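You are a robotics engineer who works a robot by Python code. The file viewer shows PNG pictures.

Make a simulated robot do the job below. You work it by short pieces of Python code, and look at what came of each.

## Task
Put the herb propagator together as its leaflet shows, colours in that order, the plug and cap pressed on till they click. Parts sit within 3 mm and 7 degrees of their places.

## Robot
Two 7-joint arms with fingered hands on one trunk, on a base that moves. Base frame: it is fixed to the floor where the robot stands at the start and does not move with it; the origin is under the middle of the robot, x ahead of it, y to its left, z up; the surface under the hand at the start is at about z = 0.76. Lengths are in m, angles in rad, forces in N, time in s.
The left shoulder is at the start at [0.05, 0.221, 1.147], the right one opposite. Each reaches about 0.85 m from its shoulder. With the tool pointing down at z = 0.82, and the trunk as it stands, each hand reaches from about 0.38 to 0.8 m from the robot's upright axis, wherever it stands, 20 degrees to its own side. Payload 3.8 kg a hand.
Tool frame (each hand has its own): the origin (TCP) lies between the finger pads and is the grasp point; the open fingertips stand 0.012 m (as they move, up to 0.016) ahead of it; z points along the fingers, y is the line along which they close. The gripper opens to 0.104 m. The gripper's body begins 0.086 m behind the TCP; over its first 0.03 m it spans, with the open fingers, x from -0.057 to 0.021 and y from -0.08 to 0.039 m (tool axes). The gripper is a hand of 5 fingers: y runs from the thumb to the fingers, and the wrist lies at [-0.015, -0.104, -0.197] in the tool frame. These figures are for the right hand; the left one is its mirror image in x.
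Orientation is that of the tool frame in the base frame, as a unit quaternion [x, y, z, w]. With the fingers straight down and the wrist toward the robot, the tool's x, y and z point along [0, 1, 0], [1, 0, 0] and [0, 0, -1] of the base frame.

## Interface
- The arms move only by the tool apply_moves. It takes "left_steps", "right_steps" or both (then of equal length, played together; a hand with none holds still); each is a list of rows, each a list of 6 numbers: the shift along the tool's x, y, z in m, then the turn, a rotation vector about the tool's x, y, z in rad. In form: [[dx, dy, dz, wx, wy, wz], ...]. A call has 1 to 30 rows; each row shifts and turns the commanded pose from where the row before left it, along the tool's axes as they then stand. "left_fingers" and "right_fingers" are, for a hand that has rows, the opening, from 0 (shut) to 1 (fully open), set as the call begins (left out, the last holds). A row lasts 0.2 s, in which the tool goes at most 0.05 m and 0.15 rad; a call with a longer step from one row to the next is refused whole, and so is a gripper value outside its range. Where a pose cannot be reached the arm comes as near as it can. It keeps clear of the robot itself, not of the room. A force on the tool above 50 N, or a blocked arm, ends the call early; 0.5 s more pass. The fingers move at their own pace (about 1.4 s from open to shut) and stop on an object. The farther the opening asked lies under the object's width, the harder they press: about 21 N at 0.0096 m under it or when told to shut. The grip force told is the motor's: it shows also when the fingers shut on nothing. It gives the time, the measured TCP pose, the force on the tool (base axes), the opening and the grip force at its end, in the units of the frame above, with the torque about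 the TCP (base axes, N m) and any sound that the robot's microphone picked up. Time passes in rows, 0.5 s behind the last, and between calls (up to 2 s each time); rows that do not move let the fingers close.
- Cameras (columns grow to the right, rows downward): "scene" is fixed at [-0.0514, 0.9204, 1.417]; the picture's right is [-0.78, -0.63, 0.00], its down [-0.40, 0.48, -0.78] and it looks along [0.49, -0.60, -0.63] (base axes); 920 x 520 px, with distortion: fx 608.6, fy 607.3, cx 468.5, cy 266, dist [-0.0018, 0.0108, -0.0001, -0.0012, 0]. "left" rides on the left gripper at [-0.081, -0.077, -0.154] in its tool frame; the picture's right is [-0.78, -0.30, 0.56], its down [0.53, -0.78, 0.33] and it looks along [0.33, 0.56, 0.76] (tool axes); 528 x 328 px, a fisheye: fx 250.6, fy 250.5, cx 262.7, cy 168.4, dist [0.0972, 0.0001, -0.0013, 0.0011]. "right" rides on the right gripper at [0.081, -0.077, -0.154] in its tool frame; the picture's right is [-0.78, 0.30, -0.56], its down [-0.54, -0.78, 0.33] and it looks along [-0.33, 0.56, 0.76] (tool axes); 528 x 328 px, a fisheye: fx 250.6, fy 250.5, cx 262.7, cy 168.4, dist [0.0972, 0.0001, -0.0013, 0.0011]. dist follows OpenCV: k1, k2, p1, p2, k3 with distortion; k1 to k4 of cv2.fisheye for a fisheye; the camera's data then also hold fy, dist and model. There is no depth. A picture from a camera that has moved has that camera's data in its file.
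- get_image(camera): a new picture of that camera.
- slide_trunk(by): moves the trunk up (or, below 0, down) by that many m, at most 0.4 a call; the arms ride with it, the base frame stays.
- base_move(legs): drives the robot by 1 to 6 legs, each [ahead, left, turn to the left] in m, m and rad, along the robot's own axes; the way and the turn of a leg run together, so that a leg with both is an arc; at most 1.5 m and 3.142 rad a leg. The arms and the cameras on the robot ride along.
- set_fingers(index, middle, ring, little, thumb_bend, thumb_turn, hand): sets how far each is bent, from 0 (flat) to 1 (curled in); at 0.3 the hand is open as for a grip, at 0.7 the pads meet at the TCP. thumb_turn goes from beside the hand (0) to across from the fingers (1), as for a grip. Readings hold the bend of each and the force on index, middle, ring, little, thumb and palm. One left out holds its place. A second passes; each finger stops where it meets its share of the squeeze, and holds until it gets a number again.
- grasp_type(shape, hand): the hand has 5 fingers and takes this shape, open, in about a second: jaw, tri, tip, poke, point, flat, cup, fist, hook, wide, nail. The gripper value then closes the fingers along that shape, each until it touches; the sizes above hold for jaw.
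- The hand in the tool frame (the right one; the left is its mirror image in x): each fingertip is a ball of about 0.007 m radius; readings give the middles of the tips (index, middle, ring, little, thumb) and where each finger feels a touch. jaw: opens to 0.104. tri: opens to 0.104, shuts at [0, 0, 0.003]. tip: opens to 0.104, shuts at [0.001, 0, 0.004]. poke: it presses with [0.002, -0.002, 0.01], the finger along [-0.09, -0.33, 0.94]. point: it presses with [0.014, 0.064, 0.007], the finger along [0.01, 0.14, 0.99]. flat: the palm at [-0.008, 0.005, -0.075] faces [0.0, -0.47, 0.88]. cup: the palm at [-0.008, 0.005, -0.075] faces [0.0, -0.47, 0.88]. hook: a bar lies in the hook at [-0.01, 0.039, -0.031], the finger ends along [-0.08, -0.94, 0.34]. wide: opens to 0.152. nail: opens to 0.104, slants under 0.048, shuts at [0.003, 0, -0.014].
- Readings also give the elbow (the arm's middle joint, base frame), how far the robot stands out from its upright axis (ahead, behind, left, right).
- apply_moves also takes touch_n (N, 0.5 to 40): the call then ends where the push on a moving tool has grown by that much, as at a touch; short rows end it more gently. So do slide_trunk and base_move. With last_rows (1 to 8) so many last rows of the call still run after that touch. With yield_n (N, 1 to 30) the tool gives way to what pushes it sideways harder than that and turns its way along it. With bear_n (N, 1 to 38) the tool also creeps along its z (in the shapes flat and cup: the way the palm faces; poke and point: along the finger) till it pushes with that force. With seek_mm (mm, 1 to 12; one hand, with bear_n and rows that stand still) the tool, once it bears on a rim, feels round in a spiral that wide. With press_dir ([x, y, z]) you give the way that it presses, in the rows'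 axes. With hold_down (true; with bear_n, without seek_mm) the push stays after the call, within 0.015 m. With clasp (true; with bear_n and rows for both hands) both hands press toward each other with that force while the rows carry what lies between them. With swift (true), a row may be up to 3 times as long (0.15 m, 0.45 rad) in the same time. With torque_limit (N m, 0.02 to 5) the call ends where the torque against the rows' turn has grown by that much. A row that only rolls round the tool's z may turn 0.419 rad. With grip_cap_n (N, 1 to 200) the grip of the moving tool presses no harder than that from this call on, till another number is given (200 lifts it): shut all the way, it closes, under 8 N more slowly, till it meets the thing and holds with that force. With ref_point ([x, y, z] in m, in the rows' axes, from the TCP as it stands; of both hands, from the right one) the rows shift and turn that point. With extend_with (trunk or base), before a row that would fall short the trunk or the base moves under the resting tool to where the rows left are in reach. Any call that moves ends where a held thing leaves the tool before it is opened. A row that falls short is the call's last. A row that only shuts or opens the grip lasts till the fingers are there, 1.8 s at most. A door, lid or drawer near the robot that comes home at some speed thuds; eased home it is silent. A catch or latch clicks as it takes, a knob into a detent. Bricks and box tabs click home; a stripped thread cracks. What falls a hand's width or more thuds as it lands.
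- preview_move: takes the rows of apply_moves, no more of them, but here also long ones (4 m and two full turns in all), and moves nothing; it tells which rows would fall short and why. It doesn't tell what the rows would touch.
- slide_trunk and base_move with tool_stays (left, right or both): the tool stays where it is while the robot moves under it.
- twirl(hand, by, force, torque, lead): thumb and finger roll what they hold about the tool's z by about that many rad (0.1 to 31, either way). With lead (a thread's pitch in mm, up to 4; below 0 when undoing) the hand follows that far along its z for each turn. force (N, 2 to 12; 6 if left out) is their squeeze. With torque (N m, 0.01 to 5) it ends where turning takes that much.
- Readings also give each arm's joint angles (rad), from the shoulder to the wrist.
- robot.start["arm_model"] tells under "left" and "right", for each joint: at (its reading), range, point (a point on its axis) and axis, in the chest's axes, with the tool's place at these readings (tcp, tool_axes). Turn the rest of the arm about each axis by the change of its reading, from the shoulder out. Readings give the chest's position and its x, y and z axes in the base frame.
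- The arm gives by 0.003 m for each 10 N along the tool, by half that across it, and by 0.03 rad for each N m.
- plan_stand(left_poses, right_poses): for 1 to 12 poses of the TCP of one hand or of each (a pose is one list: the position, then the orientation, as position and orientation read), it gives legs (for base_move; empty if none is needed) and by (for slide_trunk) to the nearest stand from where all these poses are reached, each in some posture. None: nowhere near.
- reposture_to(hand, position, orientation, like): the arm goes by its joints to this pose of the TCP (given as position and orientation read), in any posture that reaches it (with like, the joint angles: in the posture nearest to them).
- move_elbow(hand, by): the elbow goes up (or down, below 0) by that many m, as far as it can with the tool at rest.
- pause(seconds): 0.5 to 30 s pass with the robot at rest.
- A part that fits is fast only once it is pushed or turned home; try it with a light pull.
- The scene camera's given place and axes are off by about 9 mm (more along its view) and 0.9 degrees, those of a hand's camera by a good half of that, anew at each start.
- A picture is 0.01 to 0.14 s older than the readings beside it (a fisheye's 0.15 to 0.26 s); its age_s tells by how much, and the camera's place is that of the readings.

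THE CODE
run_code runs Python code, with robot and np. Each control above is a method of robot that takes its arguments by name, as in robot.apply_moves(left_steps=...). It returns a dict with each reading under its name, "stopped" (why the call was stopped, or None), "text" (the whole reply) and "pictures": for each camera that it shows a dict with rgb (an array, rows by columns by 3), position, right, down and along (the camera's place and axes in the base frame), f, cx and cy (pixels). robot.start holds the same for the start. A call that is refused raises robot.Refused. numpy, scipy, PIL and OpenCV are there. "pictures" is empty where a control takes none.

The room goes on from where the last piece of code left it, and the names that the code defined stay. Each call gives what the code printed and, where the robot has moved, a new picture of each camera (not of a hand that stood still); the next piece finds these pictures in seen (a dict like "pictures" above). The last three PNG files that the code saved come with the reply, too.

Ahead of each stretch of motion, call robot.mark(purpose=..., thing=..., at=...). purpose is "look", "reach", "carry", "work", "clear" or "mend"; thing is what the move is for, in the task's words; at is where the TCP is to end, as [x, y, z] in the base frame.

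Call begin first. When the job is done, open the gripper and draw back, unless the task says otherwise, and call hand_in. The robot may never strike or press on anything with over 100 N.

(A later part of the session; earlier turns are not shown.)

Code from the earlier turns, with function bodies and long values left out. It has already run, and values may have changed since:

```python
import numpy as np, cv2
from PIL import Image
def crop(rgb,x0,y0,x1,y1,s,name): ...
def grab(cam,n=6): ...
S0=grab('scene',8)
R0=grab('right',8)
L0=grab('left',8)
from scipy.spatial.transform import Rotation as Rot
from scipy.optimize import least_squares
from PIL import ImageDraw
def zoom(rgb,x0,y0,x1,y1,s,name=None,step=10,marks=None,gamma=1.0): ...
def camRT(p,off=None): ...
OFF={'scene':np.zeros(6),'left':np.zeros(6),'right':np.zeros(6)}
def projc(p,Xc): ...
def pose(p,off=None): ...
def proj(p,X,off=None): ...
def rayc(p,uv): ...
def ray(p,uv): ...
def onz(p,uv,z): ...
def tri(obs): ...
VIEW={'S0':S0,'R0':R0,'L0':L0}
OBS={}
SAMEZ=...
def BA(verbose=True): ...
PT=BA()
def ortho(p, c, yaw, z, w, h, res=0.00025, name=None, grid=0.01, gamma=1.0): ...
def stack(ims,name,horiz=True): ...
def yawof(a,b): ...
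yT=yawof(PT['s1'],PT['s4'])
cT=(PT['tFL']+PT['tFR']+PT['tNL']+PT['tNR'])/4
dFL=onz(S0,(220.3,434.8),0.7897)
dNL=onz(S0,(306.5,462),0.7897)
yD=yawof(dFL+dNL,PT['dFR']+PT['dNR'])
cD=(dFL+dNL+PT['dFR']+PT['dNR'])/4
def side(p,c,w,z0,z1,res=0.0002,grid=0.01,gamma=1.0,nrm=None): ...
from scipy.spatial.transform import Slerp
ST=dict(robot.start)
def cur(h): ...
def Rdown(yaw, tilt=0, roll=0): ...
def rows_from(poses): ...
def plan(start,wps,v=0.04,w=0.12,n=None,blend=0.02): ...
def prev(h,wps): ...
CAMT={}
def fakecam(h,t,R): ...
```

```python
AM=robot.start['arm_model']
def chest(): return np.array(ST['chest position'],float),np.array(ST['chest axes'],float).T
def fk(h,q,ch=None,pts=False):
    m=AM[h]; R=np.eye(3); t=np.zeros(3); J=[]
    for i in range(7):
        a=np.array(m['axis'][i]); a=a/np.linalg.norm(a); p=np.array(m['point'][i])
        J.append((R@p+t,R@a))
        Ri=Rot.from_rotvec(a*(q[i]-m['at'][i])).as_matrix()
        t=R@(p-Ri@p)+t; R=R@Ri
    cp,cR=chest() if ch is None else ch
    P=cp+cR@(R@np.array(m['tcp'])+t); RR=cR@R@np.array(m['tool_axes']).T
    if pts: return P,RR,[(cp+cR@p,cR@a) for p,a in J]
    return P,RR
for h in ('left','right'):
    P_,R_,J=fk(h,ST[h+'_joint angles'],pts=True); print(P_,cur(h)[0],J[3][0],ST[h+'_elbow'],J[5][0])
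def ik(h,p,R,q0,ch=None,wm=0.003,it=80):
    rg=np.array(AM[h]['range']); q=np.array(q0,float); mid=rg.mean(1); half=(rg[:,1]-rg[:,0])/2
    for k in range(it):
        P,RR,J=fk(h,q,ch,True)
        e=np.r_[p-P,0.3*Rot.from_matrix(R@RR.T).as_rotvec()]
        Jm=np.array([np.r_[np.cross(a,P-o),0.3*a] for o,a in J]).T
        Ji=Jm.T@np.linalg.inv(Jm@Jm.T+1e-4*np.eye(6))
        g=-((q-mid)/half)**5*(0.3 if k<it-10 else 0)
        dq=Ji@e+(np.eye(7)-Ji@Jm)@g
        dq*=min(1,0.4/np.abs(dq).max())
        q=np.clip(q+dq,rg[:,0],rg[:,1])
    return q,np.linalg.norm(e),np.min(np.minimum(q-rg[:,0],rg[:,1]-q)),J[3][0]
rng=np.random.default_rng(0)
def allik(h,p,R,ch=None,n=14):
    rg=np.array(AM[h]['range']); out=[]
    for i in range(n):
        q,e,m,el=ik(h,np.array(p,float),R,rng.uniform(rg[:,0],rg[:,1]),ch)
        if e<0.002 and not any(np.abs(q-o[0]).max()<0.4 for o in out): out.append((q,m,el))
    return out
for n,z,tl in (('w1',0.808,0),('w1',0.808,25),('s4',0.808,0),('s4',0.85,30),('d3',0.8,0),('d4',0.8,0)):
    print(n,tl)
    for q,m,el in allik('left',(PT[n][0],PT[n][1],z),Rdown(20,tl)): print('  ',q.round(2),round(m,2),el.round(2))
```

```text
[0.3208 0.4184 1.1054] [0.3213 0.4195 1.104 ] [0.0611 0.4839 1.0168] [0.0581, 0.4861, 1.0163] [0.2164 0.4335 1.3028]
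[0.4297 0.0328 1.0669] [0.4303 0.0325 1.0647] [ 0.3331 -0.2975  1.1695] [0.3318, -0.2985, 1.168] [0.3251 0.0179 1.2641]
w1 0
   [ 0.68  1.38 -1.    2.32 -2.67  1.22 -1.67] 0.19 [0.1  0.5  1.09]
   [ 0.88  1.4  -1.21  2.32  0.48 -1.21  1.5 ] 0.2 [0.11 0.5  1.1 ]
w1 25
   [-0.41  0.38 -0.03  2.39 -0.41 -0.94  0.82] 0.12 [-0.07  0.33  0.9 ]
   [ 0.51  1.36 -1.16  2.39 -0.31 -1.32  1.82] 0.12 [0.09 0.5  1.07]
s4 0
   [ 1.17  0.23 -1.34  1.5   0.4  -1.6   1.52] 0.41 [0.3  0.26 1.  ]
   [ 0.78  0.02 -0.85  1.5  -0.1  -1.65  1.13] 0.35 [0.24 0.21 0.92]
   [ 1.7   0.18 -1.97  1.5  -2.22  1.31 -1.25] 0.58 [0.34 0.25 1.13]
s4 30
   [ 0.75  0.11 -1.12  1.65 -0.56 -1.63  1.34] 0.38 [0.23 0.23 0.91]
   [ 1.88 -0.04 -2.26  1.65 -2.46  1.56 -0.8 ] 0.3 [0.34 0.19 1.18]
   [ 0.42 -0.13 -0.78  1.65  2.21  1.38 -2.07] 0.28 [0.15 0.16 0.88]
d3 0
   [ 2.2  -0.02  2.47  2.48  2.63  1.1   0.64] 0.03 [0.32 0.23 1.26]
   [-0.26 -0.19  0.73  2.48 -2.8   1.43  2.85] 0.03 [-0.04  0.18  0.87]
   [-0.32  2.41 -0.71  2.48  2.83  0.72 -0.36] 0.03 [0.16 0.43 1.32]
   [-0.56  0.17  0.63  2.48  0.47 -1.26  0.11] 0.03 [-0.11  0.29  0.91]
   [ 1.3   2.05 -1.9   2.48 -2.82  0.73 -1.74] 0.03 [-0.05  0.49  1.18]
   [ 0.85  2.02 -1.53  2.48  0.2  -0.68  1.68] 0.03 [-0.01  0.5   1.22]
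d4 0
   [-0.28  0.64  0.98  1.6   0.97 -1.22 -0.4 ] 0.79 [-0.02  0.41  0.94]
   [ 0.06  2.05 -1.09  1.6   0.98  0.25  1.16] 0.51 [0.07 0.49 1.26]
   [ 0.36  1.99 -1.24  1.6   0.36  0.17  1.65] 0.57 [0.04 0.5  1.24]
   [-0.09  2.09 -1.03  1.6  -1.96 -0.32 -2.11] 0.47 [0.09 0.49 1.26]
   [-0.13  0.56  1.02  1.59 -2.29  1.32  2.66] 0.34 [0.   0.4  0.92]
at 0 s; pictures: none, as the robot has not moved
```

```python
from scipy.optimize import minimize
keys=np.array([PT['tNR'],PT['tFR'],PT['tNL'],PT['tFL'],PT['s1']+[0,0,0.16],PT['s4']+[0,0,0.14],PT['s4']])
q0=np.array(ST['right_joint angles']); rg=np.array(AM['right']['range'])
def resid(q,cd=np.array([0.61,-0.23,1.05])):
    P,R,J=fk('right',q,None,True); p=fakecam('right',P,R); uv=proj(p,keys)
    r=[(p['position']-cd)/0.015,np.maximum(0,uv[:,0]-255)/5,np.maximum(0,25-uv[:,0])/5,np.maximum(0,20-uv[:,1])/5,np.maximum(0,uv[:,1]-290)/5,
       np.maximum(0,0.25-np.minimum(q-rg[:,0],rg[:,1]-q))/0.03,(q-q0)/1.5,[max(0,0.97-P[2])/0.01,max(0,0.6-q[3])/0.05,max(0,J[3][0][1]+0.25)/0.01]]
    tips=P+np.array([[0.006,0.059,0.003],[-0.043,0.057,-0.019],[0,-0.06,0.002]])@R.T
    r.append(np.maximum(0,0.95-tips[:,2])/0.01)
    r.append(np.maximum(0,0.2-np.linalg.norm(tips-np.array([0.53,-0.06,0.95]),axis=1))/0.01)
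    return np.concatenate(r)
sols=[]
for i in range(14):
    qi=np.clip(q0 if i==0 else q0+rng.normal(0,1.0,7),rg[:,0]+.01,rg[:,1]-.01)
    s=least_squares(resid,qi,bounds=(rg[:,0],rg[:,1]),max_nfev=60); sols.append((s.cost,s.x))
sols.sort(key=lambda a:a[0])
for c,q in sols[:6]:
    P_,R_,J=fk('right',q,None,True); p=fakecam('right',P_,R_)
    print(round(c,2),q.round(2),'tcp',P_,'z',R_[:,2].round(2),'y',R_[:,1].round(2),'cam',p['position'],'el',J[3][0].round(2),'wr',J[5][0].round(2)); print('    ',proj(p,keys).round().tolist())
```

```text
9.72 [ 2.13  0.89 -2.2   1.4  -0.48  1.76 -1.42] tcp [ 0.4335 -0.1937  1.0209] z [-0.46  0.88 -0.14] y [-0.35 -0.32 -0.88] cam [ 0.5984 -0.277   1.0734] el [ 0.24 -0.43  1.21] wr [ 0.55 -0.34  1.15]
     [[139.0, 60.0], [25.0, 19.0], [85.0, 182.0], [22.0, 170.0], [36.0, 219.0], [36.0, 141.0], [70.0, 51.0]]
9.72 [ 2.13  0.89 -2.2   1.4  -0.48  1.76 -1.42] tcp [ 0.4335 -0.1937  1.0209] z [-0.46  0.88 -0.14] y [-0.35 -0.32 -0.88] cam [ 0.5984 -0.277   1.0734] el [ 0.24 -0.43  1.21] wr [ 0.55 -0.34  1.15]
     [[139.0, 60.0], [25.0, 19.0], [85.0, 182.0], [22.0, 170.0], [36.0, 219.0], [36.0, 141.0], [70.0, 51.0]]
9.72 [ 2.13  0.89 -2.2   1.4  -0.48  1.76 -1.42] tcp [ 0.4335 -0.1937  1.0209] z [-0.46  0.88 -0.14] y [-0.35 -0.32 -0.88] cam [ 0.5984 -0.277   1.0734] el [ 0.24 -0.43  1.21] wr [ 0.55 -0.34  1.15]
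     [[139.0, 60.0], [25.0, 19.0], [85.0, 182.0], [22.0, 170.0], [36.0, 219.0], [36.0, 141.0], [70.0, 51.0]]
9.75 [ 2.07  0.94 -2.1   1.42 -0.54  1.76 -1.39] tcp [ 0.4311 -0.194   1.0165] z [-0.46  0.88 -0.14] y [-0.34 -0.32 -0.89] cam [ 0.5953 -0.2773  1.0713] el [ 0.24 -0.44  1.2 ] wr [ 0.55 -0.34  1.14]
     [[140.0, 62.0], [25.0, 19.0], [85.0, 183.0], [22.0, 170.0], [34.0, 220.0], [35.0, 142.0], [71.0, 52.0]]
10.33 [ 1.82  1.04 -1.73  1.5  -0.74  1.77 -1.32] tcp [ 0.4249 -0.1939  1.0047] z [-0.46  0.87 -0.17] y [-0.26 -0.32 -0.91] cam [ 0.5853 -0.2755  1.0717] el [ 0.22 -0.46  1.16] wr [ 0.53 -0.34  1.14]
     [[144.0, 68.0], [33.0, 19.0], [85.0, 189.0], [23.0, 172.0], [31.0, 222.0], [34.0, 142.0], [77.0, 56.0]]
12.82 [ 1.48  0.43 -0.99  0.58 -1.12  1.27  2.07] tcp [ 0.6872 -0.1573  0.9641] z [ 0.    0.4  -0.92] y [0.47 0.81 0.35] cam [ 0.5799 -0.2474  1.0955] el [ 0.32 -0.32  1.1 ] wr [ 0.65 -0.33  1.11]
     [[22.0, 232.0], [137.0, 207.0], [23.0, 62.0], [91.0, 65.0], [75.0, 20.0], [89.0, 111.0], [85.0, 196.0]]
at 0 s; pictures: none, as the robot has not moved
```

```python
for t,R in [((0.66,-0.17,0.975),Rdown(62,22)),((0.64,-0.17,0.975),Rdown(62,22)),((0.33,0.33,0.8),Rdown(21,25)),((0.48,0.1,0.85),Rdown(18,25))]:
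    p=fakecam('right',np.array(t),R); print(t,p['position'],proj(p,keys).round().tolist())
    for q,m,el in allik('right',t,R,n=20): print('  ',q.round(2),round(m,2),el.round(2))
```

```text
(0.66, -0.17, 0.975) [ 0.5279 -0.2474  1.091 ] [[24.0, 206.0], [138.0, 191.0], [23.0, 25.0], [92.0, 39.0], [90.0, -8.0], [107.0, 92.0], [80.0, 174.0]]
   [ 1.36  0.74 -1.05  1.14 -1.13  1.01  2.18] 0.82 [ 0.27 -0.4   1.08]
   [ 1.61  0.8  -1.49  1.14 -0.78  0.87  2.06] 0.94 [ 0.27 -0.41  1.13]
   [ 1.13  0.56 -0.53  1.15  1.59 -1.23 -0.9 ] 0.78 [ 0.28 -0.36  1.03]
   [-1.02  2.51  0.7   1.14  0.2   0.76  1.57] 0.06 [ 0.29 -0.38  1.22]
   [ 1.92 -0.36  2.02  1.14 -0.92 -1.61 -1.9 ] 0.04 [ 0.33 -0.14  1.19]
   [ 2.03 -0.29  2.24  1.15  2.03  1.52  1.18] 0.11 [ 0.33 -0.16  1.22]
(0.64, -0.17, 0.975) [ 0.5079 -0.2474  1.091 ] [[45.0, 209.0], [153.0, 193.0], [34.0, 28.0], [102.0, 43.0], [103.0, -2.0], [126.0, 98.0], [95.0, 176.0]]
   [ 2.01 -0.38  2.14  1.27 -1.01 -1.6  -1.98] 0.02 [ 0.32 -0.14  1.21]
   [ 1.06  0.6  -0.49  1.27  1.58 -1.23 -0.84] 0.77 [ 0.26 -0.38  1.02]
   [ 1.18  0.73 -0.76  1.27 -1.35  1.09  2.28] 0.72 [ 0.26 -0.4   1.05]
   [ 1.58  0.88 -1.45  1.27 -0.84  0.84  2.12] 0.88 [ 0.26 -0.43  1.12]
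   [-0.95  2.45  0.66  1.27  0.2   0.71  1.56] 0.11 [ 0.27 -0.39  1.24]
(0.33, 0.33, 0.8) [0.174  0.3562 0.909 ] [[479.0, 316.0], [451.0, 262.0], [383.0, 237.0], [356.0, 168.0], [461.0, 163.0], [492.0, 241.0], [426.0, 282.0]]
(0.48, 0.1, 0.85) [0.3256 0.1343 0.959 ] [[398.0, 334.0], [369.0, 245.0], [32.0, 155.0], [136.0, 84.0], [265.0, 31.0], [416.0, 210.0], [315.0, 275.0]]
   [ 0.65  0.25 -1.12  1.94 -0.27 -1.23  0.95] 0.57 [ 0.2  -0.27  0.9 ]
   [ 0.47  0.14 -0.96  1.94  2.79  1.17 -2.38] 0.07 [ 0.16 -0.24  0.88]
   [ 1.89  0.12 -2.21  1.94 -2.84  1.21 -1.02] 0.02 [ 0.34 -0.23  1.18]
at 0 s; pictures: none, as the robot has not moved
```

```python
obst=np.array([[0.53,-0.06,0.95],[0.47,-0.16,0.98],[0.42,-0.08,1.05],[0.52,-0.09,0.87]])
def resid2(q):
    P,R,J=fk('right',q,None,True); p=fakecam('right',P,R); uv=proj(p,keys); c=p['position']
    d=PT['s4']-c; az=np.degrees(np.arctan2(d[1],d[0])); el=np.degrees(np.arctan2(-d[2],np.hypot(d[0],d[1])))
    r=[[min(0,az-100)/6,(el-47)/6,(np.linalg.norm(d)-0.33)/0.04],np.maximum(0,uv[:,0]-255)/5,np.maximum(0,20-uv[:,0])/5,np.maximum(0,15-uv[:,1])/5,np.maximum(0,uv[:,1]-300)/5,
       np.maximum(0,0.15-np.minimum(q-rg[:,0],rg[:,1]-q))/0.03,(q-q0)/1.5,[max(0,0.6-q[3])/0.05,max(0,J[3][0][1]+0.22)/0.01]]
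    tips=P+np.array([[0.006,0.059,0.003],[-0.043,0.057,-0.019],[0,-0.06,0.002],[0.081,-0.077,-0.154],[0,-0.05,-0.1]])@R.T
    r.append(np.maximum(0,0.93-tips[:,2])/0.01)
    for o in obst: r.append(np.maximum(0,0.13-np.linalg.norm(tips-o,axis=1))/0.01)
    return np.concatenate(r)
sols=[]
for i in range(24):
    qi=np.clip(q0 if i==0 else q0+rng.normal(0,0.7,7),rg[:,0]+.01,rg[:,1]-.01)
    s=least_squares(resid2,qi,bounds=(rg[:,0],rg[:,1]),max_nfev=60)
    if not any(np.abs(s.x-o[1]).max()<0.2 for o in sols): sols.append((s.cost,s.x))
sols.sort(key=lambda a:a[0])
for c,q in sols[:6]:
    P_,R_,J=fk('right',q,None,True); p=fakecam('right',P_,R_)
    print(round(c,2),q.round(2),'tcp',P_,'z',R_[:,2].round(2),'y',R_[:,1].round(2),'cam',p['position'],'el',J[3][0].round(2),'wr',J[5][0].round(2)); print('    ',proj(p,keys).round().tolist())
for q1 in ([1.13,0.56,-0.53,1.15,1.59,-1.23,-0.9],[1.61,0.8,-1.49,1.14,-0.78,0.87,2.06]):
    print([fk('right',q0+(np.array(q1)-q0)*s)[0].round(2).tolist() for s in np.linspace(0,1,8)])
```

```text
2.73 [ 1.85  0.61 -1.84  1.   -0.05  1.35  0.39] tcp [ 0.6143 -0.068   1.0665] z [ 0.43  0.78 -0.45] y [-0.82  0.54  0.16] cam [ 0.5809 -0.2567  1.054 ] el [ 0.31 -0.36  1.18] wr [ 0.62 -0.27  1.15]
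     [[20.0, 15.0], [20.0, 157.0], [167.0, 54.0], [159.0, 115.0], [204.0, 103.0], [135.0, 112.0], [35.0, 96.0]]
3.56 [ 1.63  0.41 -1.26  0.6  -1.35  1.86 -1.82] tcp [ 0.5949 -0.1616  0.981 ] z [-0.46  0.79 -0.39] y [ 0.16 -0.36 -0.92] cam [ 0.7252 -0.2187  1.1101] el [ 0.33 -0.31  1.13] wr [ 0.66 -0.29  1.15]
     [[255.0, 191.0], [191.0, 134.0], [139.0, 260.0], [90.0, 229.0], [98.0, 280.0], [168.0, 227.0], [194.0, 161.0]]
3.62 [ 1.73  0.41 -1.53  0.6  -1.19  1.83 -1.77] tcp [ 0.5934 -0.1701  0.98  ] z [-0.45  0.77 -0.45] y [ 0.11 -0.46 -0.88] cam [ 0.7265 -0.2187  1.1097] el [ 0.33 -0.31  1.15] wr [ 0.66 -0.28  1.16]
     [[242.0, 195.0], [172.0, 144.0], [132.0, 275.0], [79.0, 249.0], [93.0, 300.0], [158.0, 240.0], [177.0, 170.0]]
4.49 [ 1.47  0.44 -0.87  0.78 -1.72  1.81 -1.89] tcp [ 0.613  -0.168   0.9754] z [-0.41  0.76 -0.5 ] y [ 0.38 -0.35 -0.86] cam [ 0.7149 -0.216   1.131 ] el [ 0.32 -0.33  1.1 ] wr [ 0.64 -0.29  1.16]
     [[255.0, 229.0], [200.0, 165.0], [128.0, 288.0], [85.0, 248.0], [85.0, 299.0], [165.0, 252.0], [199.0, 194.0]]
4.96 [ 1.89  1.09 -1.91  1.36 -0.65  1.86 -1.65] tcp [ 0.4205 -0.2602  1.0037] z [-0.51  0.86 -0.05] y [-0.22 -0.19 -0.96] cam [ 0.584  -0.342   1.0625] el [ 0.21 -0.47  1.17] wr [ 0.53 -0.42  1.12]
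     [[125.0, 67.0], [29.0, 15.0], [75.0, 161.0], [20.0, 138.0], [19.0, 186.0], [22.0, 123.0], [73.0, 45.0]]
4.97 [ 1.72  1.08 -1.69  1.29 -0.78  1.86 -1.8 ] tcp [ 0.4357 -0.2694  0.9892] z [-0.56  0.83 -0.09] y [-0.07 -0.15 -0.99] cam [ 0.5945 -0.3437  1.0676] el [ 0.21 -0.46  1.14] wr [ 0.54 -0.43  1.11]
     [[143.0, 80.0], [62.0, 15.0], [77.0, 160.0], [28.0, 129.0], [19.0, 175.0], [36.0, 116.0], [96.0, 50.0]]
[[0.43, 0.03, 1.07], [0.36, 0.12, 1.09], [0.36, 0.16, 1.23], [0.48, 0.11, 1.37], [0.65, -0.02, 1.38], [0.77, -0.14, 1.24], [0.76, -0.18, 1.06], [0.66, -0.17, 0.97]]
[[0.43, 0.03, 1.07], [0.46, 0.04, 1.05], [0.49, 0.04, 1.03], [0.54, 0.02, 1.02], [0.58, -0.02, 1.0], [0.61, -0.07, 0.98], [0.63, -0.12, 0.97], [0.66, -0.17, 0.97]]
at 0 s; pictures: none, as the robot has not moved
```

```python
tO,RO=np.array([0.685,-0.15,0.945]),Rdown(62,26)
p=fakecam('right',tO,RO); print(p['position'],proj(p,keys).round().tolist())
qO,e,m,el=ik('right',tO,RO,[1.61,0.8,-1.49,1.14,-0.78,0.87,2.06]); print(qO,e,m,el)
loc=np.array([[0.006,0.059,0.003],[-0.043,0.057,-0.019],[0,-0.06,0.002],[0.081,-0.077,-0.154]])
for s in np.linspace(0,1,9):
    P_,R_=fk('right',q0+(qO-q0)*s); print(P_.round(2),(P_+loc@R_.T).round(2).tolist())
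print(onz(S0,(587,149),0.72),onz(S0,(587,149),0.76),onz(S0,(590,112),0.82))
```

```text
[ 0.5492 -0.2342  1.0516] [[-18.0, 208.0], [120.0, 194.0], [2.0, 16.0], [76.0, 35.0], [75.0, -21.0], [85.0, 74.0], [56.0, 176.0]]
[ 1.4878  0.6776 -1.373   0.9786 -0.761   0.8671  1.936 ] 4.64356703122369e-16 0.9437076441027931 [ 0.2915 -0.3814  1.0984]
[0.43 0.03 1.07] [[0.49, 0.04, 1.06], [0.49, -0.01, 1.09], [0.37, 0.03, 1.06], [0.35, 0.11, 1.22]]
[0.45 0.05 1.05] [[0.51, 0.03, 1.03], [0.49, -0.02, 1.04], [0.4, 0.07, 1.06], [0.44, 0.09, 1.23]]
[0.48 0.05 1.03] [[0.52, 0.02, 1.0], [0.48, -0.01, 1.0], [0.45, 0.09, 1.07], [0.53, 0.03, 1.22]]
[0.53 0.05 1.02] [[0.53, 0.01, 0.97], [0.48, 0.0, 0.98], [0.53, 0.08, 1.07], [0.58, -0.05, 1.18]]
[0.57 0.02 1.01] [[0.54, 0.01, 0.96], [0.5, 0.02, 0.98], [0.6, 0.04, 1.06], [0.6, -0.13, 1.12]]
[ 0.6  -0.01  0.99] [[0.56, -0.0, 0.95], [0.54, 0.02, 0.99], [0.65, -0.03, 1.02], [0.58, -0.19, 1.07]]
[ 0.63 -0.06  0.97] [[0.59, -0.01, 0.95], [0.61, 0.0, 1.0], [0.67, -0.1, 0.98], [0.55, -0.21, 1.04]]
[ 0.66 -0.1   0.95] [[0.64, -0.04, 0.96], [0.68, -0.05, 1.0], [0.67, -0.16, 0.94], [0.53, -0.22, 1.03]]
[ 0.69 -0.15  0.94] [[0.71, -0.1, 0.97], [0.74, -0.13, 0.99], [0.66, -0.2, 0.92], [0.55, -0.23, 1.05]]
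[ 0.5714 -0.291   0.72  ] [ 0.5367 -0.2217  0.76  ] [ 0.5714 -0.2796  0.82  ]
at 0 s; pictures: none, as the robot has not moved
```

```python
LOG=[]
def upd(r,quiet=False):
    for k,v in r.items():
        if k not in('pictures',): ST[k]=v
    LOG.append({k:v for k,v in r.items() if k!='pictures'})
    if not quiet: show(r)
    return r
def show(r,h='left'):
    t,R=cur(h)
    print('t',r.get('t'),'stop:',r['stopped'],'| pos',t,'zax',R[:,2].round(3),'yaw %.1f'%np.degrees(np.arctan2(R[1,1],R[0,1])),'F',ST[h+'_contact_force'],'M',ST[h+'_moment'],'open',ST[h+'_opening'],'grip',ST[h+'_grip_force'],'ff',ST[h+'_finger forces'])
    ex={k:v for k,v in r.items() if k not in robot.start and not k.startswith('right_')}
    if ex: print('   ',ex)
tO,RO=np.array([0.68,-0.135,0.945]),Rdown(70,28)
p=fakecam('right',tO,RO); print(p['position'],proj(p,keys).round().tolist())
qO,e,m,el=ik('right',tO,RO,qO); print(qO,e,m)
robot.mark(purpose='clear',thing='room over the trough',at=tO.tolist())
r=upd(robot.reposture_to(hand='right',position=tO.tolist(),orientation=Rot.from_matrix(RO).as_quat().tolist(),like=qO.tolist())); print(r['text'])
robot.mark(purpose='reach',thing='wick',at=[0.419,0.287,0.809])
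r=upd(robot.grasp_type(shape='tri',hand='left')); print(r['left_fingertips'],r['left_bend'])
```

```text
[ 0.556  -0.2407  1.0468] [[-5.0, 202.0], [133.0, 205.0], [36.0, 29.0], [105.0, 52.0], [106.0, -2.0], [109.0, 84.0], [72.0, 183.0]]
[ 1.4602  0.5758 -1.2864  0.8171 -0.7365  1.045   1.7924] 2.786023409776008e-16 0.7821609388006082
t 4.1 stop: None | pos [0.3215 0.4195 1.104 ] zax [-0.001  0.001 -1.   ] yaw 0.0 F [0.0, -0.7, 0.0] M [-0.04, 0.04, 0.0] open 0.1038 grip 0.0 ff [0.0, 0.1, 0.1, 0.0, 0.1, 0.1]
t: 4.1
left_position: [0.3215, 0.4195, 1.104]
left_orientation: [0.707, 0.707, 0.0, -0.001]
left_contact_force: [0.0, -0.7, 0.0]
left_moment: [-0.04, 0.04, 0.0]
left_opening: 0.1038
left_grip_force: 0.0
left_shape: jaw
left_bend: [0.3, 0.3, 0.3, 0.3, 0.3, 0.97]
left_finger forces: [0.0, 0.1, 0.1, 0.0, 0.1, 0.1]
left_fingertips: [[-0.0057, 0.0577, 0.002], [0.012, 0.0583, 0.0041], [0.0277, 0.0593, -0.0001], [0.0428, 0.0565, -0.0189], [-0.0005, -0.0594, 0.0019]]
left_joint angles: [0.101, 1.028, 1.0, 2.292, 1.396, -2.011, 0.267]
left_elbow: [0.0581, 0.4861, 1.0163]
right_position: [0.6815, -0.1352, 0.9447]
right_orientation: [0.169, 0.955, 0.239, 0.041]
right_contact_force: [0.4, 0.0, 0.8]
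right_moment: [-0.01, 0.01, 0.0]
right_opening: 0.1037
right_grip_force: 0.0
right_shape: jaw
right_bend: [0.3, 0.3, 0.3, 0.3, 0.3, 0.97]
right_finger forces: [0.1, 0.0, 0.0, 0.0, 0.0, 0.1]
right_fingertips: [[0.0062, 0.058, 0.0027], [-0.0109, 0.0597, 0.0036], [-0.0277, 0.059, 0.0004], [-0.0432, 0.0569, -0.0192], [-0.0006, -0.0589, 0.002]]
right_joint angles: [1.443, 0.571, -1.244, 0.817, -0.777, 1.052, 1.806]
right_elbow: [0.3053, -0.354, 1.0861]
trunk travel left (down, up): [-0.225, 0.231]
robot x, y, heading: [0.0016, 0.0033, -0.004]
stands out: [0.744, 0.338, 0.552, 0.422]
chest position: [0.0114, 0.0003, 1.1524]
chest axes: [[0.9899, 0.0, -0.1414], [0.0, 1.0, -0.0001], [0.1414, 0.0001, 0.9899]]
t 5.0 stop: None | pos [0.3214 0.4194 1.1041] zax [-0.001  0.001 -1.   ] yaw 0.0 F [0.0, -0.8, 0.6] M [0.04, 0.02, -0.05] open 0.1021 grip 0.0 ff [0.0, 0.0, 0.0, 0.0, 0.0, 0.0]
[[-0.0088, 0.0581, 0.0037], [0.0089, 0.0589, 0.0047], [0.0247, -0.0069, -0.0503], [0.0355, -0.0093, -0.0571], [0.0006, -0.0603, 0.0021]] [0.31, 0.3, 0.92, 0.93, 0.3, 0.97]
at 5 s; pictures: scene, right
```

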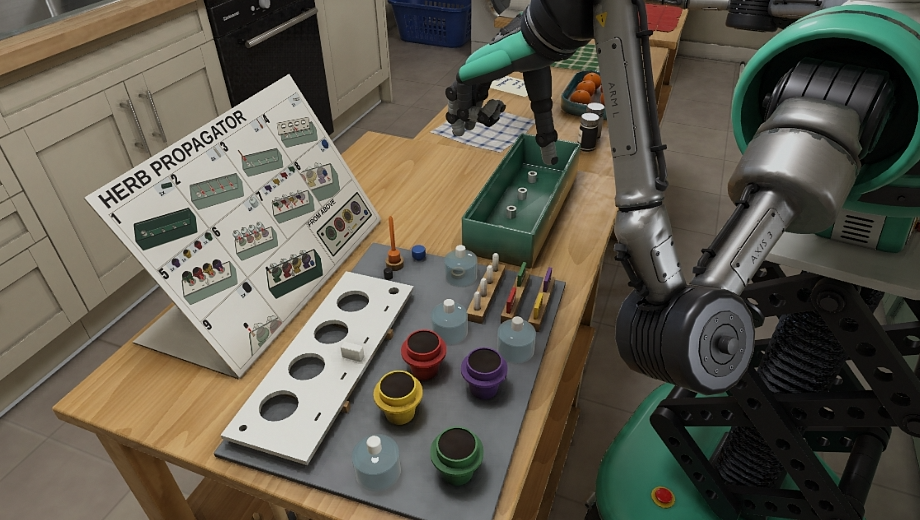

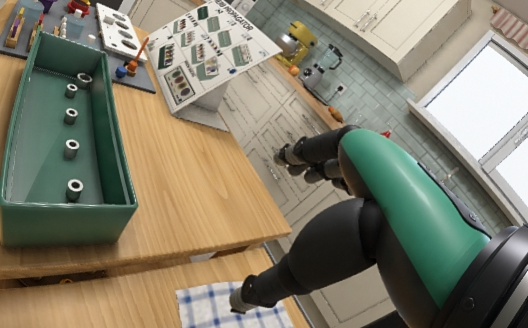

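```python
def G(cam,n=6):
    p=grab(cam,n); p['cam']=cam
    if cam!='scene': p['tcp']=cur(cam)
    return p
R1=G('right'); VIEW['R1']=R1
t,R=cur('right'); Rc,tc=camRT(R1); print(R.T@(tc-t),Rot.from_matrix(CAMT['right'][0].T@R.T@Rc).as_rotvec())
for n in ('s1','s2','s3','s4','tFR','tFL','tNL','tNR','ftop','plug','d1','matF','dFR'): print(n,proj(R1,PT[n]))
zoom(R1['rgb'],0,0,170,130,8,'a.png')
zoom(R1['rgb'],0,120,170,260,8,'b.png')
```

```text
[ 0.0813 -0.0767 -0.1545] [0.0025 0.0019 0.004 ]
s1 [68.7414 85.3064]
s2 [ 68.1596 110.1752]
s3 [ 68.3612 142.0385]
s4 [ 70.497  182.9697]
tFR [131.8563 205.4911]
tFL [103.6063  51.7065]
tNL [35.1168 28.4037]
tNR [ -7.3989 202.8582]
ftop [146.1521  35.9771]
plug [119.8987  67.9893]
d1 [89.1296 35.3509]
matF [154.2752  91.1855]
dFR [145.8041  59.5892]
at 5 s; pictures: a.png, b.png
```

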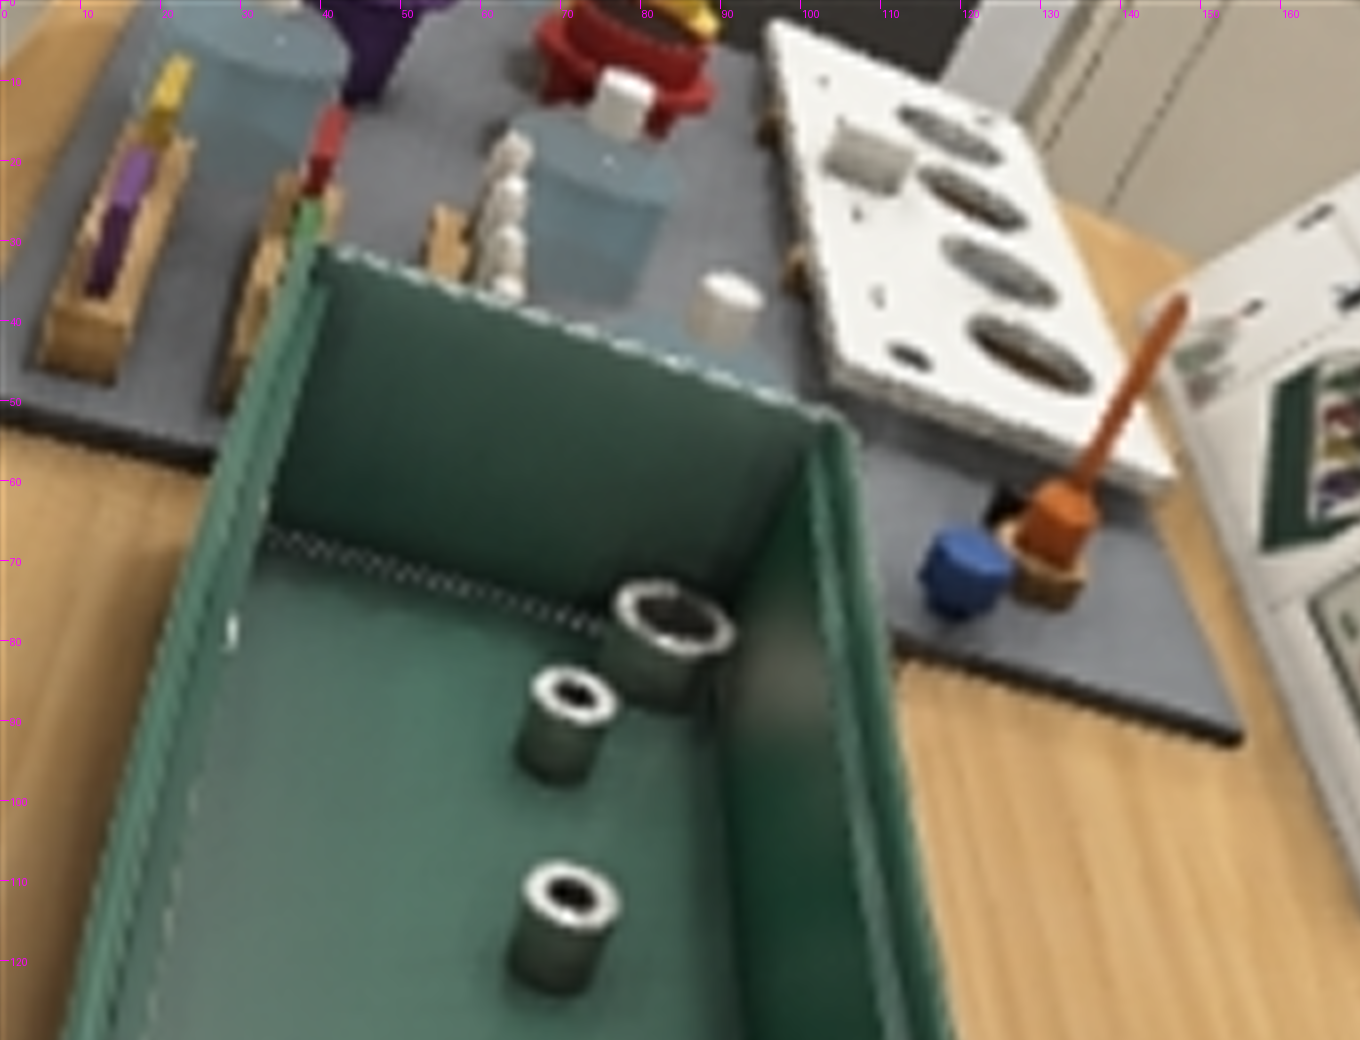

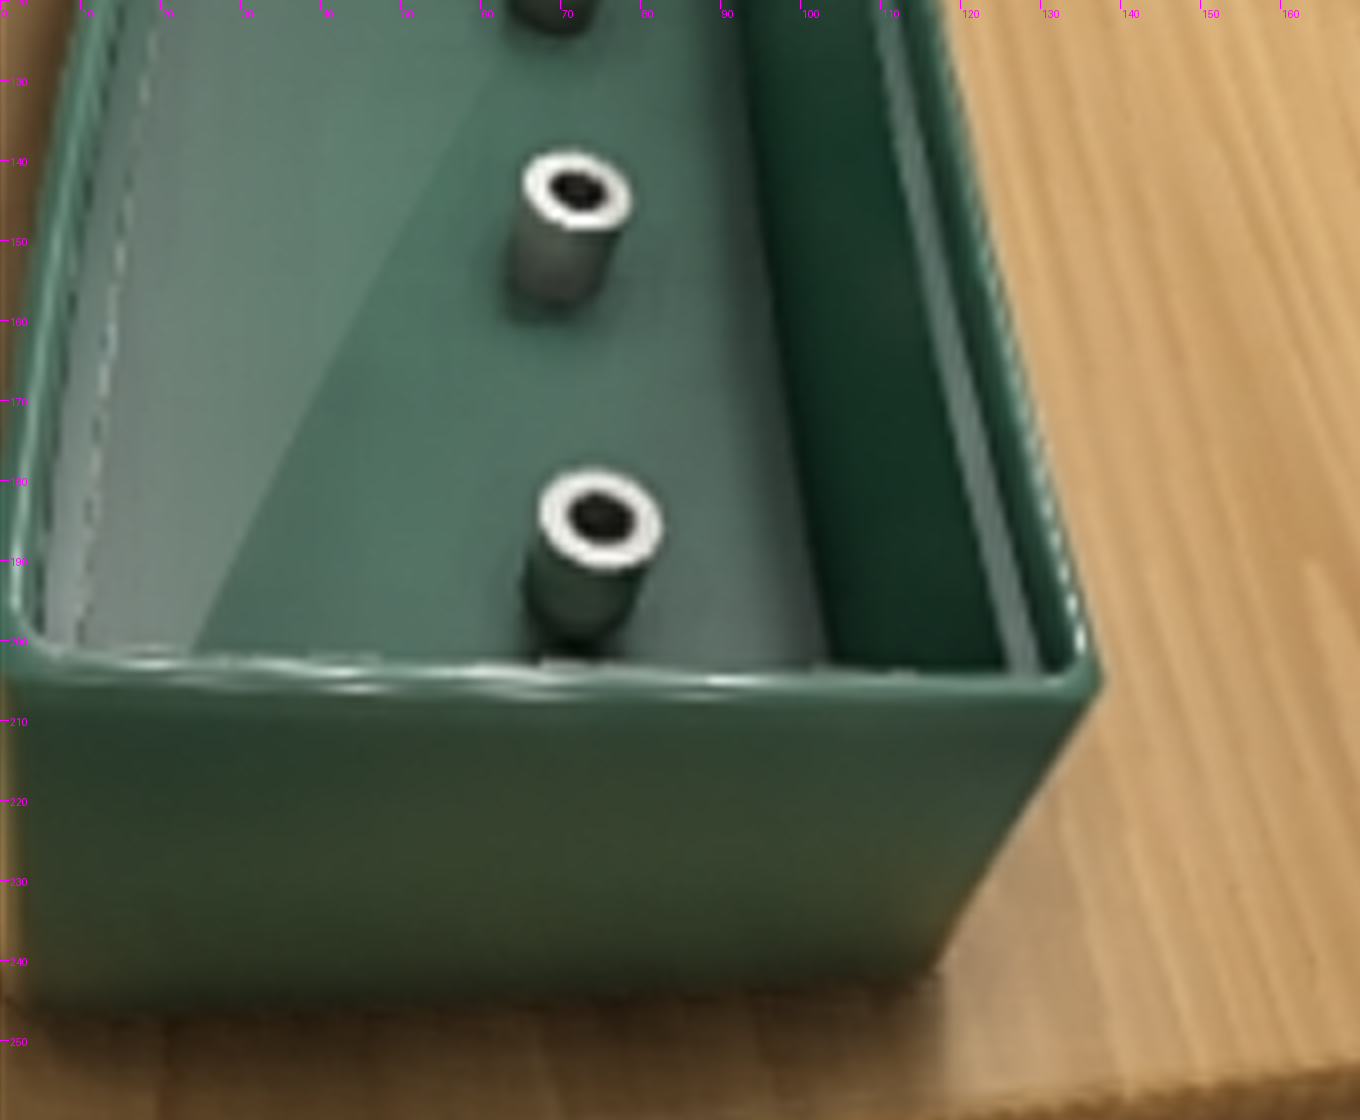

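```python
OBS['R1']=dict(s1=(71.6,86.9),s2=(71.4,111.9),s3=(72.1,143.8),s4=(75.1,184.7),ring=(84.4,77.3),ftop=(147.6,37.2),plug=(121,69.1),d1=(91.4,36.1),d2=(78.4,10),matF=(155.4,91.9),dFR=(147.2,59.7),dNR=(104.7,45),ph=(113.7,44.5),h4=(128.8,44.1),h3=(125,33.9),h2=(121.5,24.9),h1=(118.7,16.9),tFR=(137.5,206.2))
OBS['R0']['ring']=(87.5,150.5); OBS['S0']['h1']=(278.3,405.3); SAMEZ[5].append('h1')
DIST=[('s1','s4',0.21),('h1','h4',0.21)]
FIX={}
def comp(R,t,o): return R@Rot.from_rotvec(o[3:]).as_matrix(),t+R@o[:3]
def BA(verbose=True,only=None):
    vs=list(OBS); hv=[v for v in vs if VIEW[v]['cam']!='scene']
    names=sorted({n for v in OBS for n in OBS[v] if sum(n in OBS[w] for w in OBS)>=2})
    X0=np.array([PT[n] if n in PT else tri([(VIEW[v],OBS[v][n]) for v in OBS if n in OBS[v]]) for n in names])
    ix={n:i for i,n in enumerate(names)}; nv=len(hv); k0=18+6*nv
    base={v:camRT(VIEW[v]) for v in vs}
    ids={v:[ix[n] for n in OBS[v] if n in ix] for v in vs}; uvs={v:np.array([OBS[v][n] for n in OBS[v] if n in ix]) for v in vs}
    def poses(x):
        off={'scene':x[:6],'left':x[6:12],'right':x[12:18]}; o={}
        for v in vs:
            R,t=comp(*base[v],off[VIEW[v]['cam']])
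            if v in hv: i=18+6*hv.index(v); R,t=comp(R,t,x[i:i+6])
            o[v]=(R,t)
        return o
    def res(x):
        X=x[k0:].reshape(-1,3); r=[]; ps=poses(x)
        for v in vs:
            R,t=ps[v]; r.append(((projc(VIEW[v],(X[ids[v]]-t)@R)-uvs[v])/0.35).ravel())
        r.append(x[:3]/0.007); r.append(x[3:6]/0.009)
        for k in (6,12): r.append(x[k:k+3]/0.003); r.append(x[k+3:k+6]/0.005)
        for i in range(nv): r.append(x[18+6*i:21+6*i]/0.0008); r.append(x[21+6*i:24+6*i]/0.0025)
        for g in SAMEZ:
            z=X[[ix[n] for n in g if n in ix],2]; r.append((z-z.mean())/0.0003)
        r.append([(np.linalg.norm(X[ix[a]]-X[ix[b]])-d)/0.0003 for a,b,d in DIST])
        for n,(c,sg) in FIX.items(): r.append((X[ix[n]]-c)/np.array(sg))
        return np.concatenate(r)
    s=least_squares(res,np.r_[OFF['scene'],OFF['left'],OFF['right'],np.zeros(6*nv),X0.ravel()],loss='soft_l1',f_scale=2,x_scale=0.001)
    for i,k in enumerate(('scene','left','right')): OFF[k]=s.x[6*i:6*i+6].copy()
    for v,rt in poses(s.x).items(): VIEW[v]['RT']=rt
    for n in names: PT[n]=s.x[k0:].reshape(-1,3)[ix[n]]
    if verbose:
        print(OFF)
        for i,v in enumerate(hv): print(v,s.x[18+6*i:24+6*i])
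        for n in names:
            if only is None or n in only: print(n,PT[n],{v:np.round(proj(VIEW[v],PT[n])-OBS[v][n],1).tolist() for v in OBS if n in OBS[v]})
BA(only=['s1','s2','s3','s4','w1','w4','ring','ftop','matF','tFR','d1','h1','h4'])
CMD={'left':cur('left')}
def run(poses,f=None,h='left',quiet=False,**kw):
    rows=rows_from(poses); a={h+'_steps':rows}
    if f is not None: a[h+'_fingers']=float(f)
    r=robot.apply_moves(**a,**kw); upd(r,True)
    CMD[h]=poses[-1] if (r['stopped'] is None and 'bear_n' not in kw and 'yield_n' not in kw) else cur(h)
    if not quiet: show(r,h); print('    cmd',CMD[h][0],'meas-cmd',cur(h)[0]-CMD[h][0],Rot.from_matrix(cur(h)[1]@CMD[h][1].T).as_rotvec())
    return r
def go(wps,f=None,v=0.04,w=0.12,n=None,blend=0.02,h='left',**kw):
    return run(plan(CMD[h],wps,v,w,n,blend),f,h,**kw)
Rw=Rdown(18)
tw=np.r_[PT['w1'][:2],0.86]
print(robot.preview_move(left_steps=rows_from(plan(CMD['left'],[(tw+[0,0,0.05],Rw),(tw,Rw)])))['text'])
```

```text
{'scene': array([-0.0136, -0.0083,  0.0028, -0.0032,  0.0033, -0.0045]), 'left': array([-0.0016, -0.0017, -0.0018, -0.0112,  0.0032, -0.0058]), 'right': array([-0.0055, -0.0025,  0.0027,  0.0017,  0.0014, -0.0031])}
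R0 [-0.      0.      0.0003  0.0007  0.0003 -0.0005]
L0 [-0.0001 -0.0001 -0.0001 -0.002   0.0008 -0.0013]
R1 [-0.0003 -0.0002 -0.0001 -0.0003  0.0001 -0.0002]
d1 [0.4665 0.3231 0.8289] {'S0': [-0.0, -0.2], 'R0': [0.0, -0.1], 'L0': [0.0, 0.2], 'R1': [-0.1, -0.1]}
ftop [0.5716 0.3725 0.8701] {'S0': [-0.1, 0.1], 'R0': [-0.0, 0.4], 'L0': [-0.1, -0.1], 'R1': [0.3, -0.2]}
h1 [0.4634 0.691  0.7912] {'S0': [-0.0, -0.2], 'R1': [-0.1, -0.1]}
h4 [0.5387 0.4949 0.7912] {'S0': [-0.0, 0.0], 'L0': [-0.4, -0.0], 'R1': [-0.4, 0.0]}
matF [0.649  0.3496 0.7675] {'S0': [0.0, 0.2], 'R0': [-0.0, -0.2], 'L0': [0.6, 0.0], 'R1': [0.3, -0.1]}
ring [0.4965 0.2365 0.7831] {'R0': [0.0, -0.1], 'R1': [-0.2, 0.0]}
s1 [0.4882 0.1865 0.7839] {'R0': [0.2, -0.1], 'L0': [0.0, 0.2], 'R1': [-0.0, -0.1]}
s2 [0.5102 0.1202 0.7839] {'S0': [0.1, 0.0], 'R0': [0.3, -0.0], 'L0': [-0.1, 0.3], 'R1': [0.0, -0.1]}
s3 [0.532  0.0535 0.7839] {'S0': [0.0, 0.1], 'R0': [0.1, -0.0], 'L0': [0.1, 0.1], 'R1': [0.1, -0.1]}
s4 [ 0.5538 -0.013   0.7839] {'S0': [0.0, -0.0], 'R0': [0.1, 0.0], 'L0': [-0.0, 0.1], 'R1': [0.0, -0.0]}
tFR [ 0.6189 -0.0606  0.8352] {'S0': [-0.8, -0.3], 'R0': [-0.1, -0.0], 'L0': [0.1, -0.1], 'R1': [-0.3, 0.1]}
w1 [0.4214 0.2887 0.8165] {'S0': [-0.1, 0.2], 'R0': [-0.1, 0.1], 'L0': [0.0, -0.3]}
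w4 [0.3857 0.3816 0.8165] {'S0': [-0.2, -0.1], 'L0': [0.2, 0.2]}
every row is in reach
left fingertips at the last pose, as now bent (base frame): [[0.479, 0.296, 0.858], [0.474, 0.314, 0.857], [0.407, 0.309, 0.912], [0.401, 0.319, 0.918], [0.364, 0.268, 0.859]]
at 5 s; pictures: scene
```

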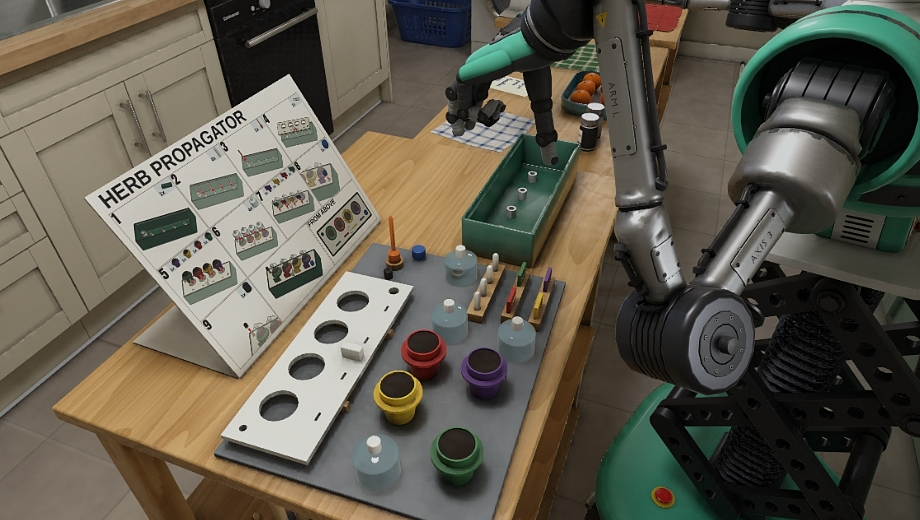

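```python
robot.mark(purpose='reach',thing='wick',at=[float(tw[0]),float(tw[1]),0.812])
r=go([(tw+[0,0,0.05],Rw),(tw,Rw)],f=0.22)
print(r['left_fingertips'],r['left_bend'],r['left_joint angles'],r['chest position'],r['right_position'])
L1=G('left',8); S1=G('scene',4); R1b=G('right',4)
zoom(L1['rgb'],180,60,528,328,4,'a.png',marks=[proj(L1,PT[n]) for n in ('w1','w2','w3','w4','d1','s1','s2','ring','tFL','tNL','plug','ftop','wbNR')]+[proj(L1,cur('left')[0]+cur('left')[1]@np.array(x)) for x in ST['left_fingertips']])
zoom(S1['rgb'],420,130,600,330,6,'b.png',marks=[proj(S1,cur('left')[0]+cur('left')[1]@np.array(x)) for x in ST['left_fingertips']])
```

```text
t 7.7 stop: None | pos [0.4217 0.2868 0.861 ] zax [-0.001 -0.002 -1.   ] yaw 17.8 F [-0.5, -0.2, -0.3] M [0.0, -0.01, 0.02] open 0.0246 grip 0.1 ff [0.0, 0.0, 0.1, 0.1, 0.1, 0.0]
    {"left joints allow a turn about the tool's z of": [0.175, -0.698]}
    cmd [0.4214 0.2887 0.86  ] meas-cmd [ 0.0003 -0.0019  0.001 ] [-0.0016  0.0012 -0.0032]
[[-0.0088, 0.0185, 0.0044], [0.0092, 0.0182, 0.004], [0.0252, -0.0068, -0.056], [0.036, -0.0079, -0.0618], [0.0001, -0.0203, 0.0037]] [0.61, 0.61, 0.95, 0.96, 0.6, 1.0] [0.134, 1.253, -0.241, 2.393, 0.581, -1.382, 1.197] [0.0107, -0.0003, 1.1513] [0.6816, -0.1353, 0.9448]
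at 8 s; pictures: scene, left, a.png, b.png
```

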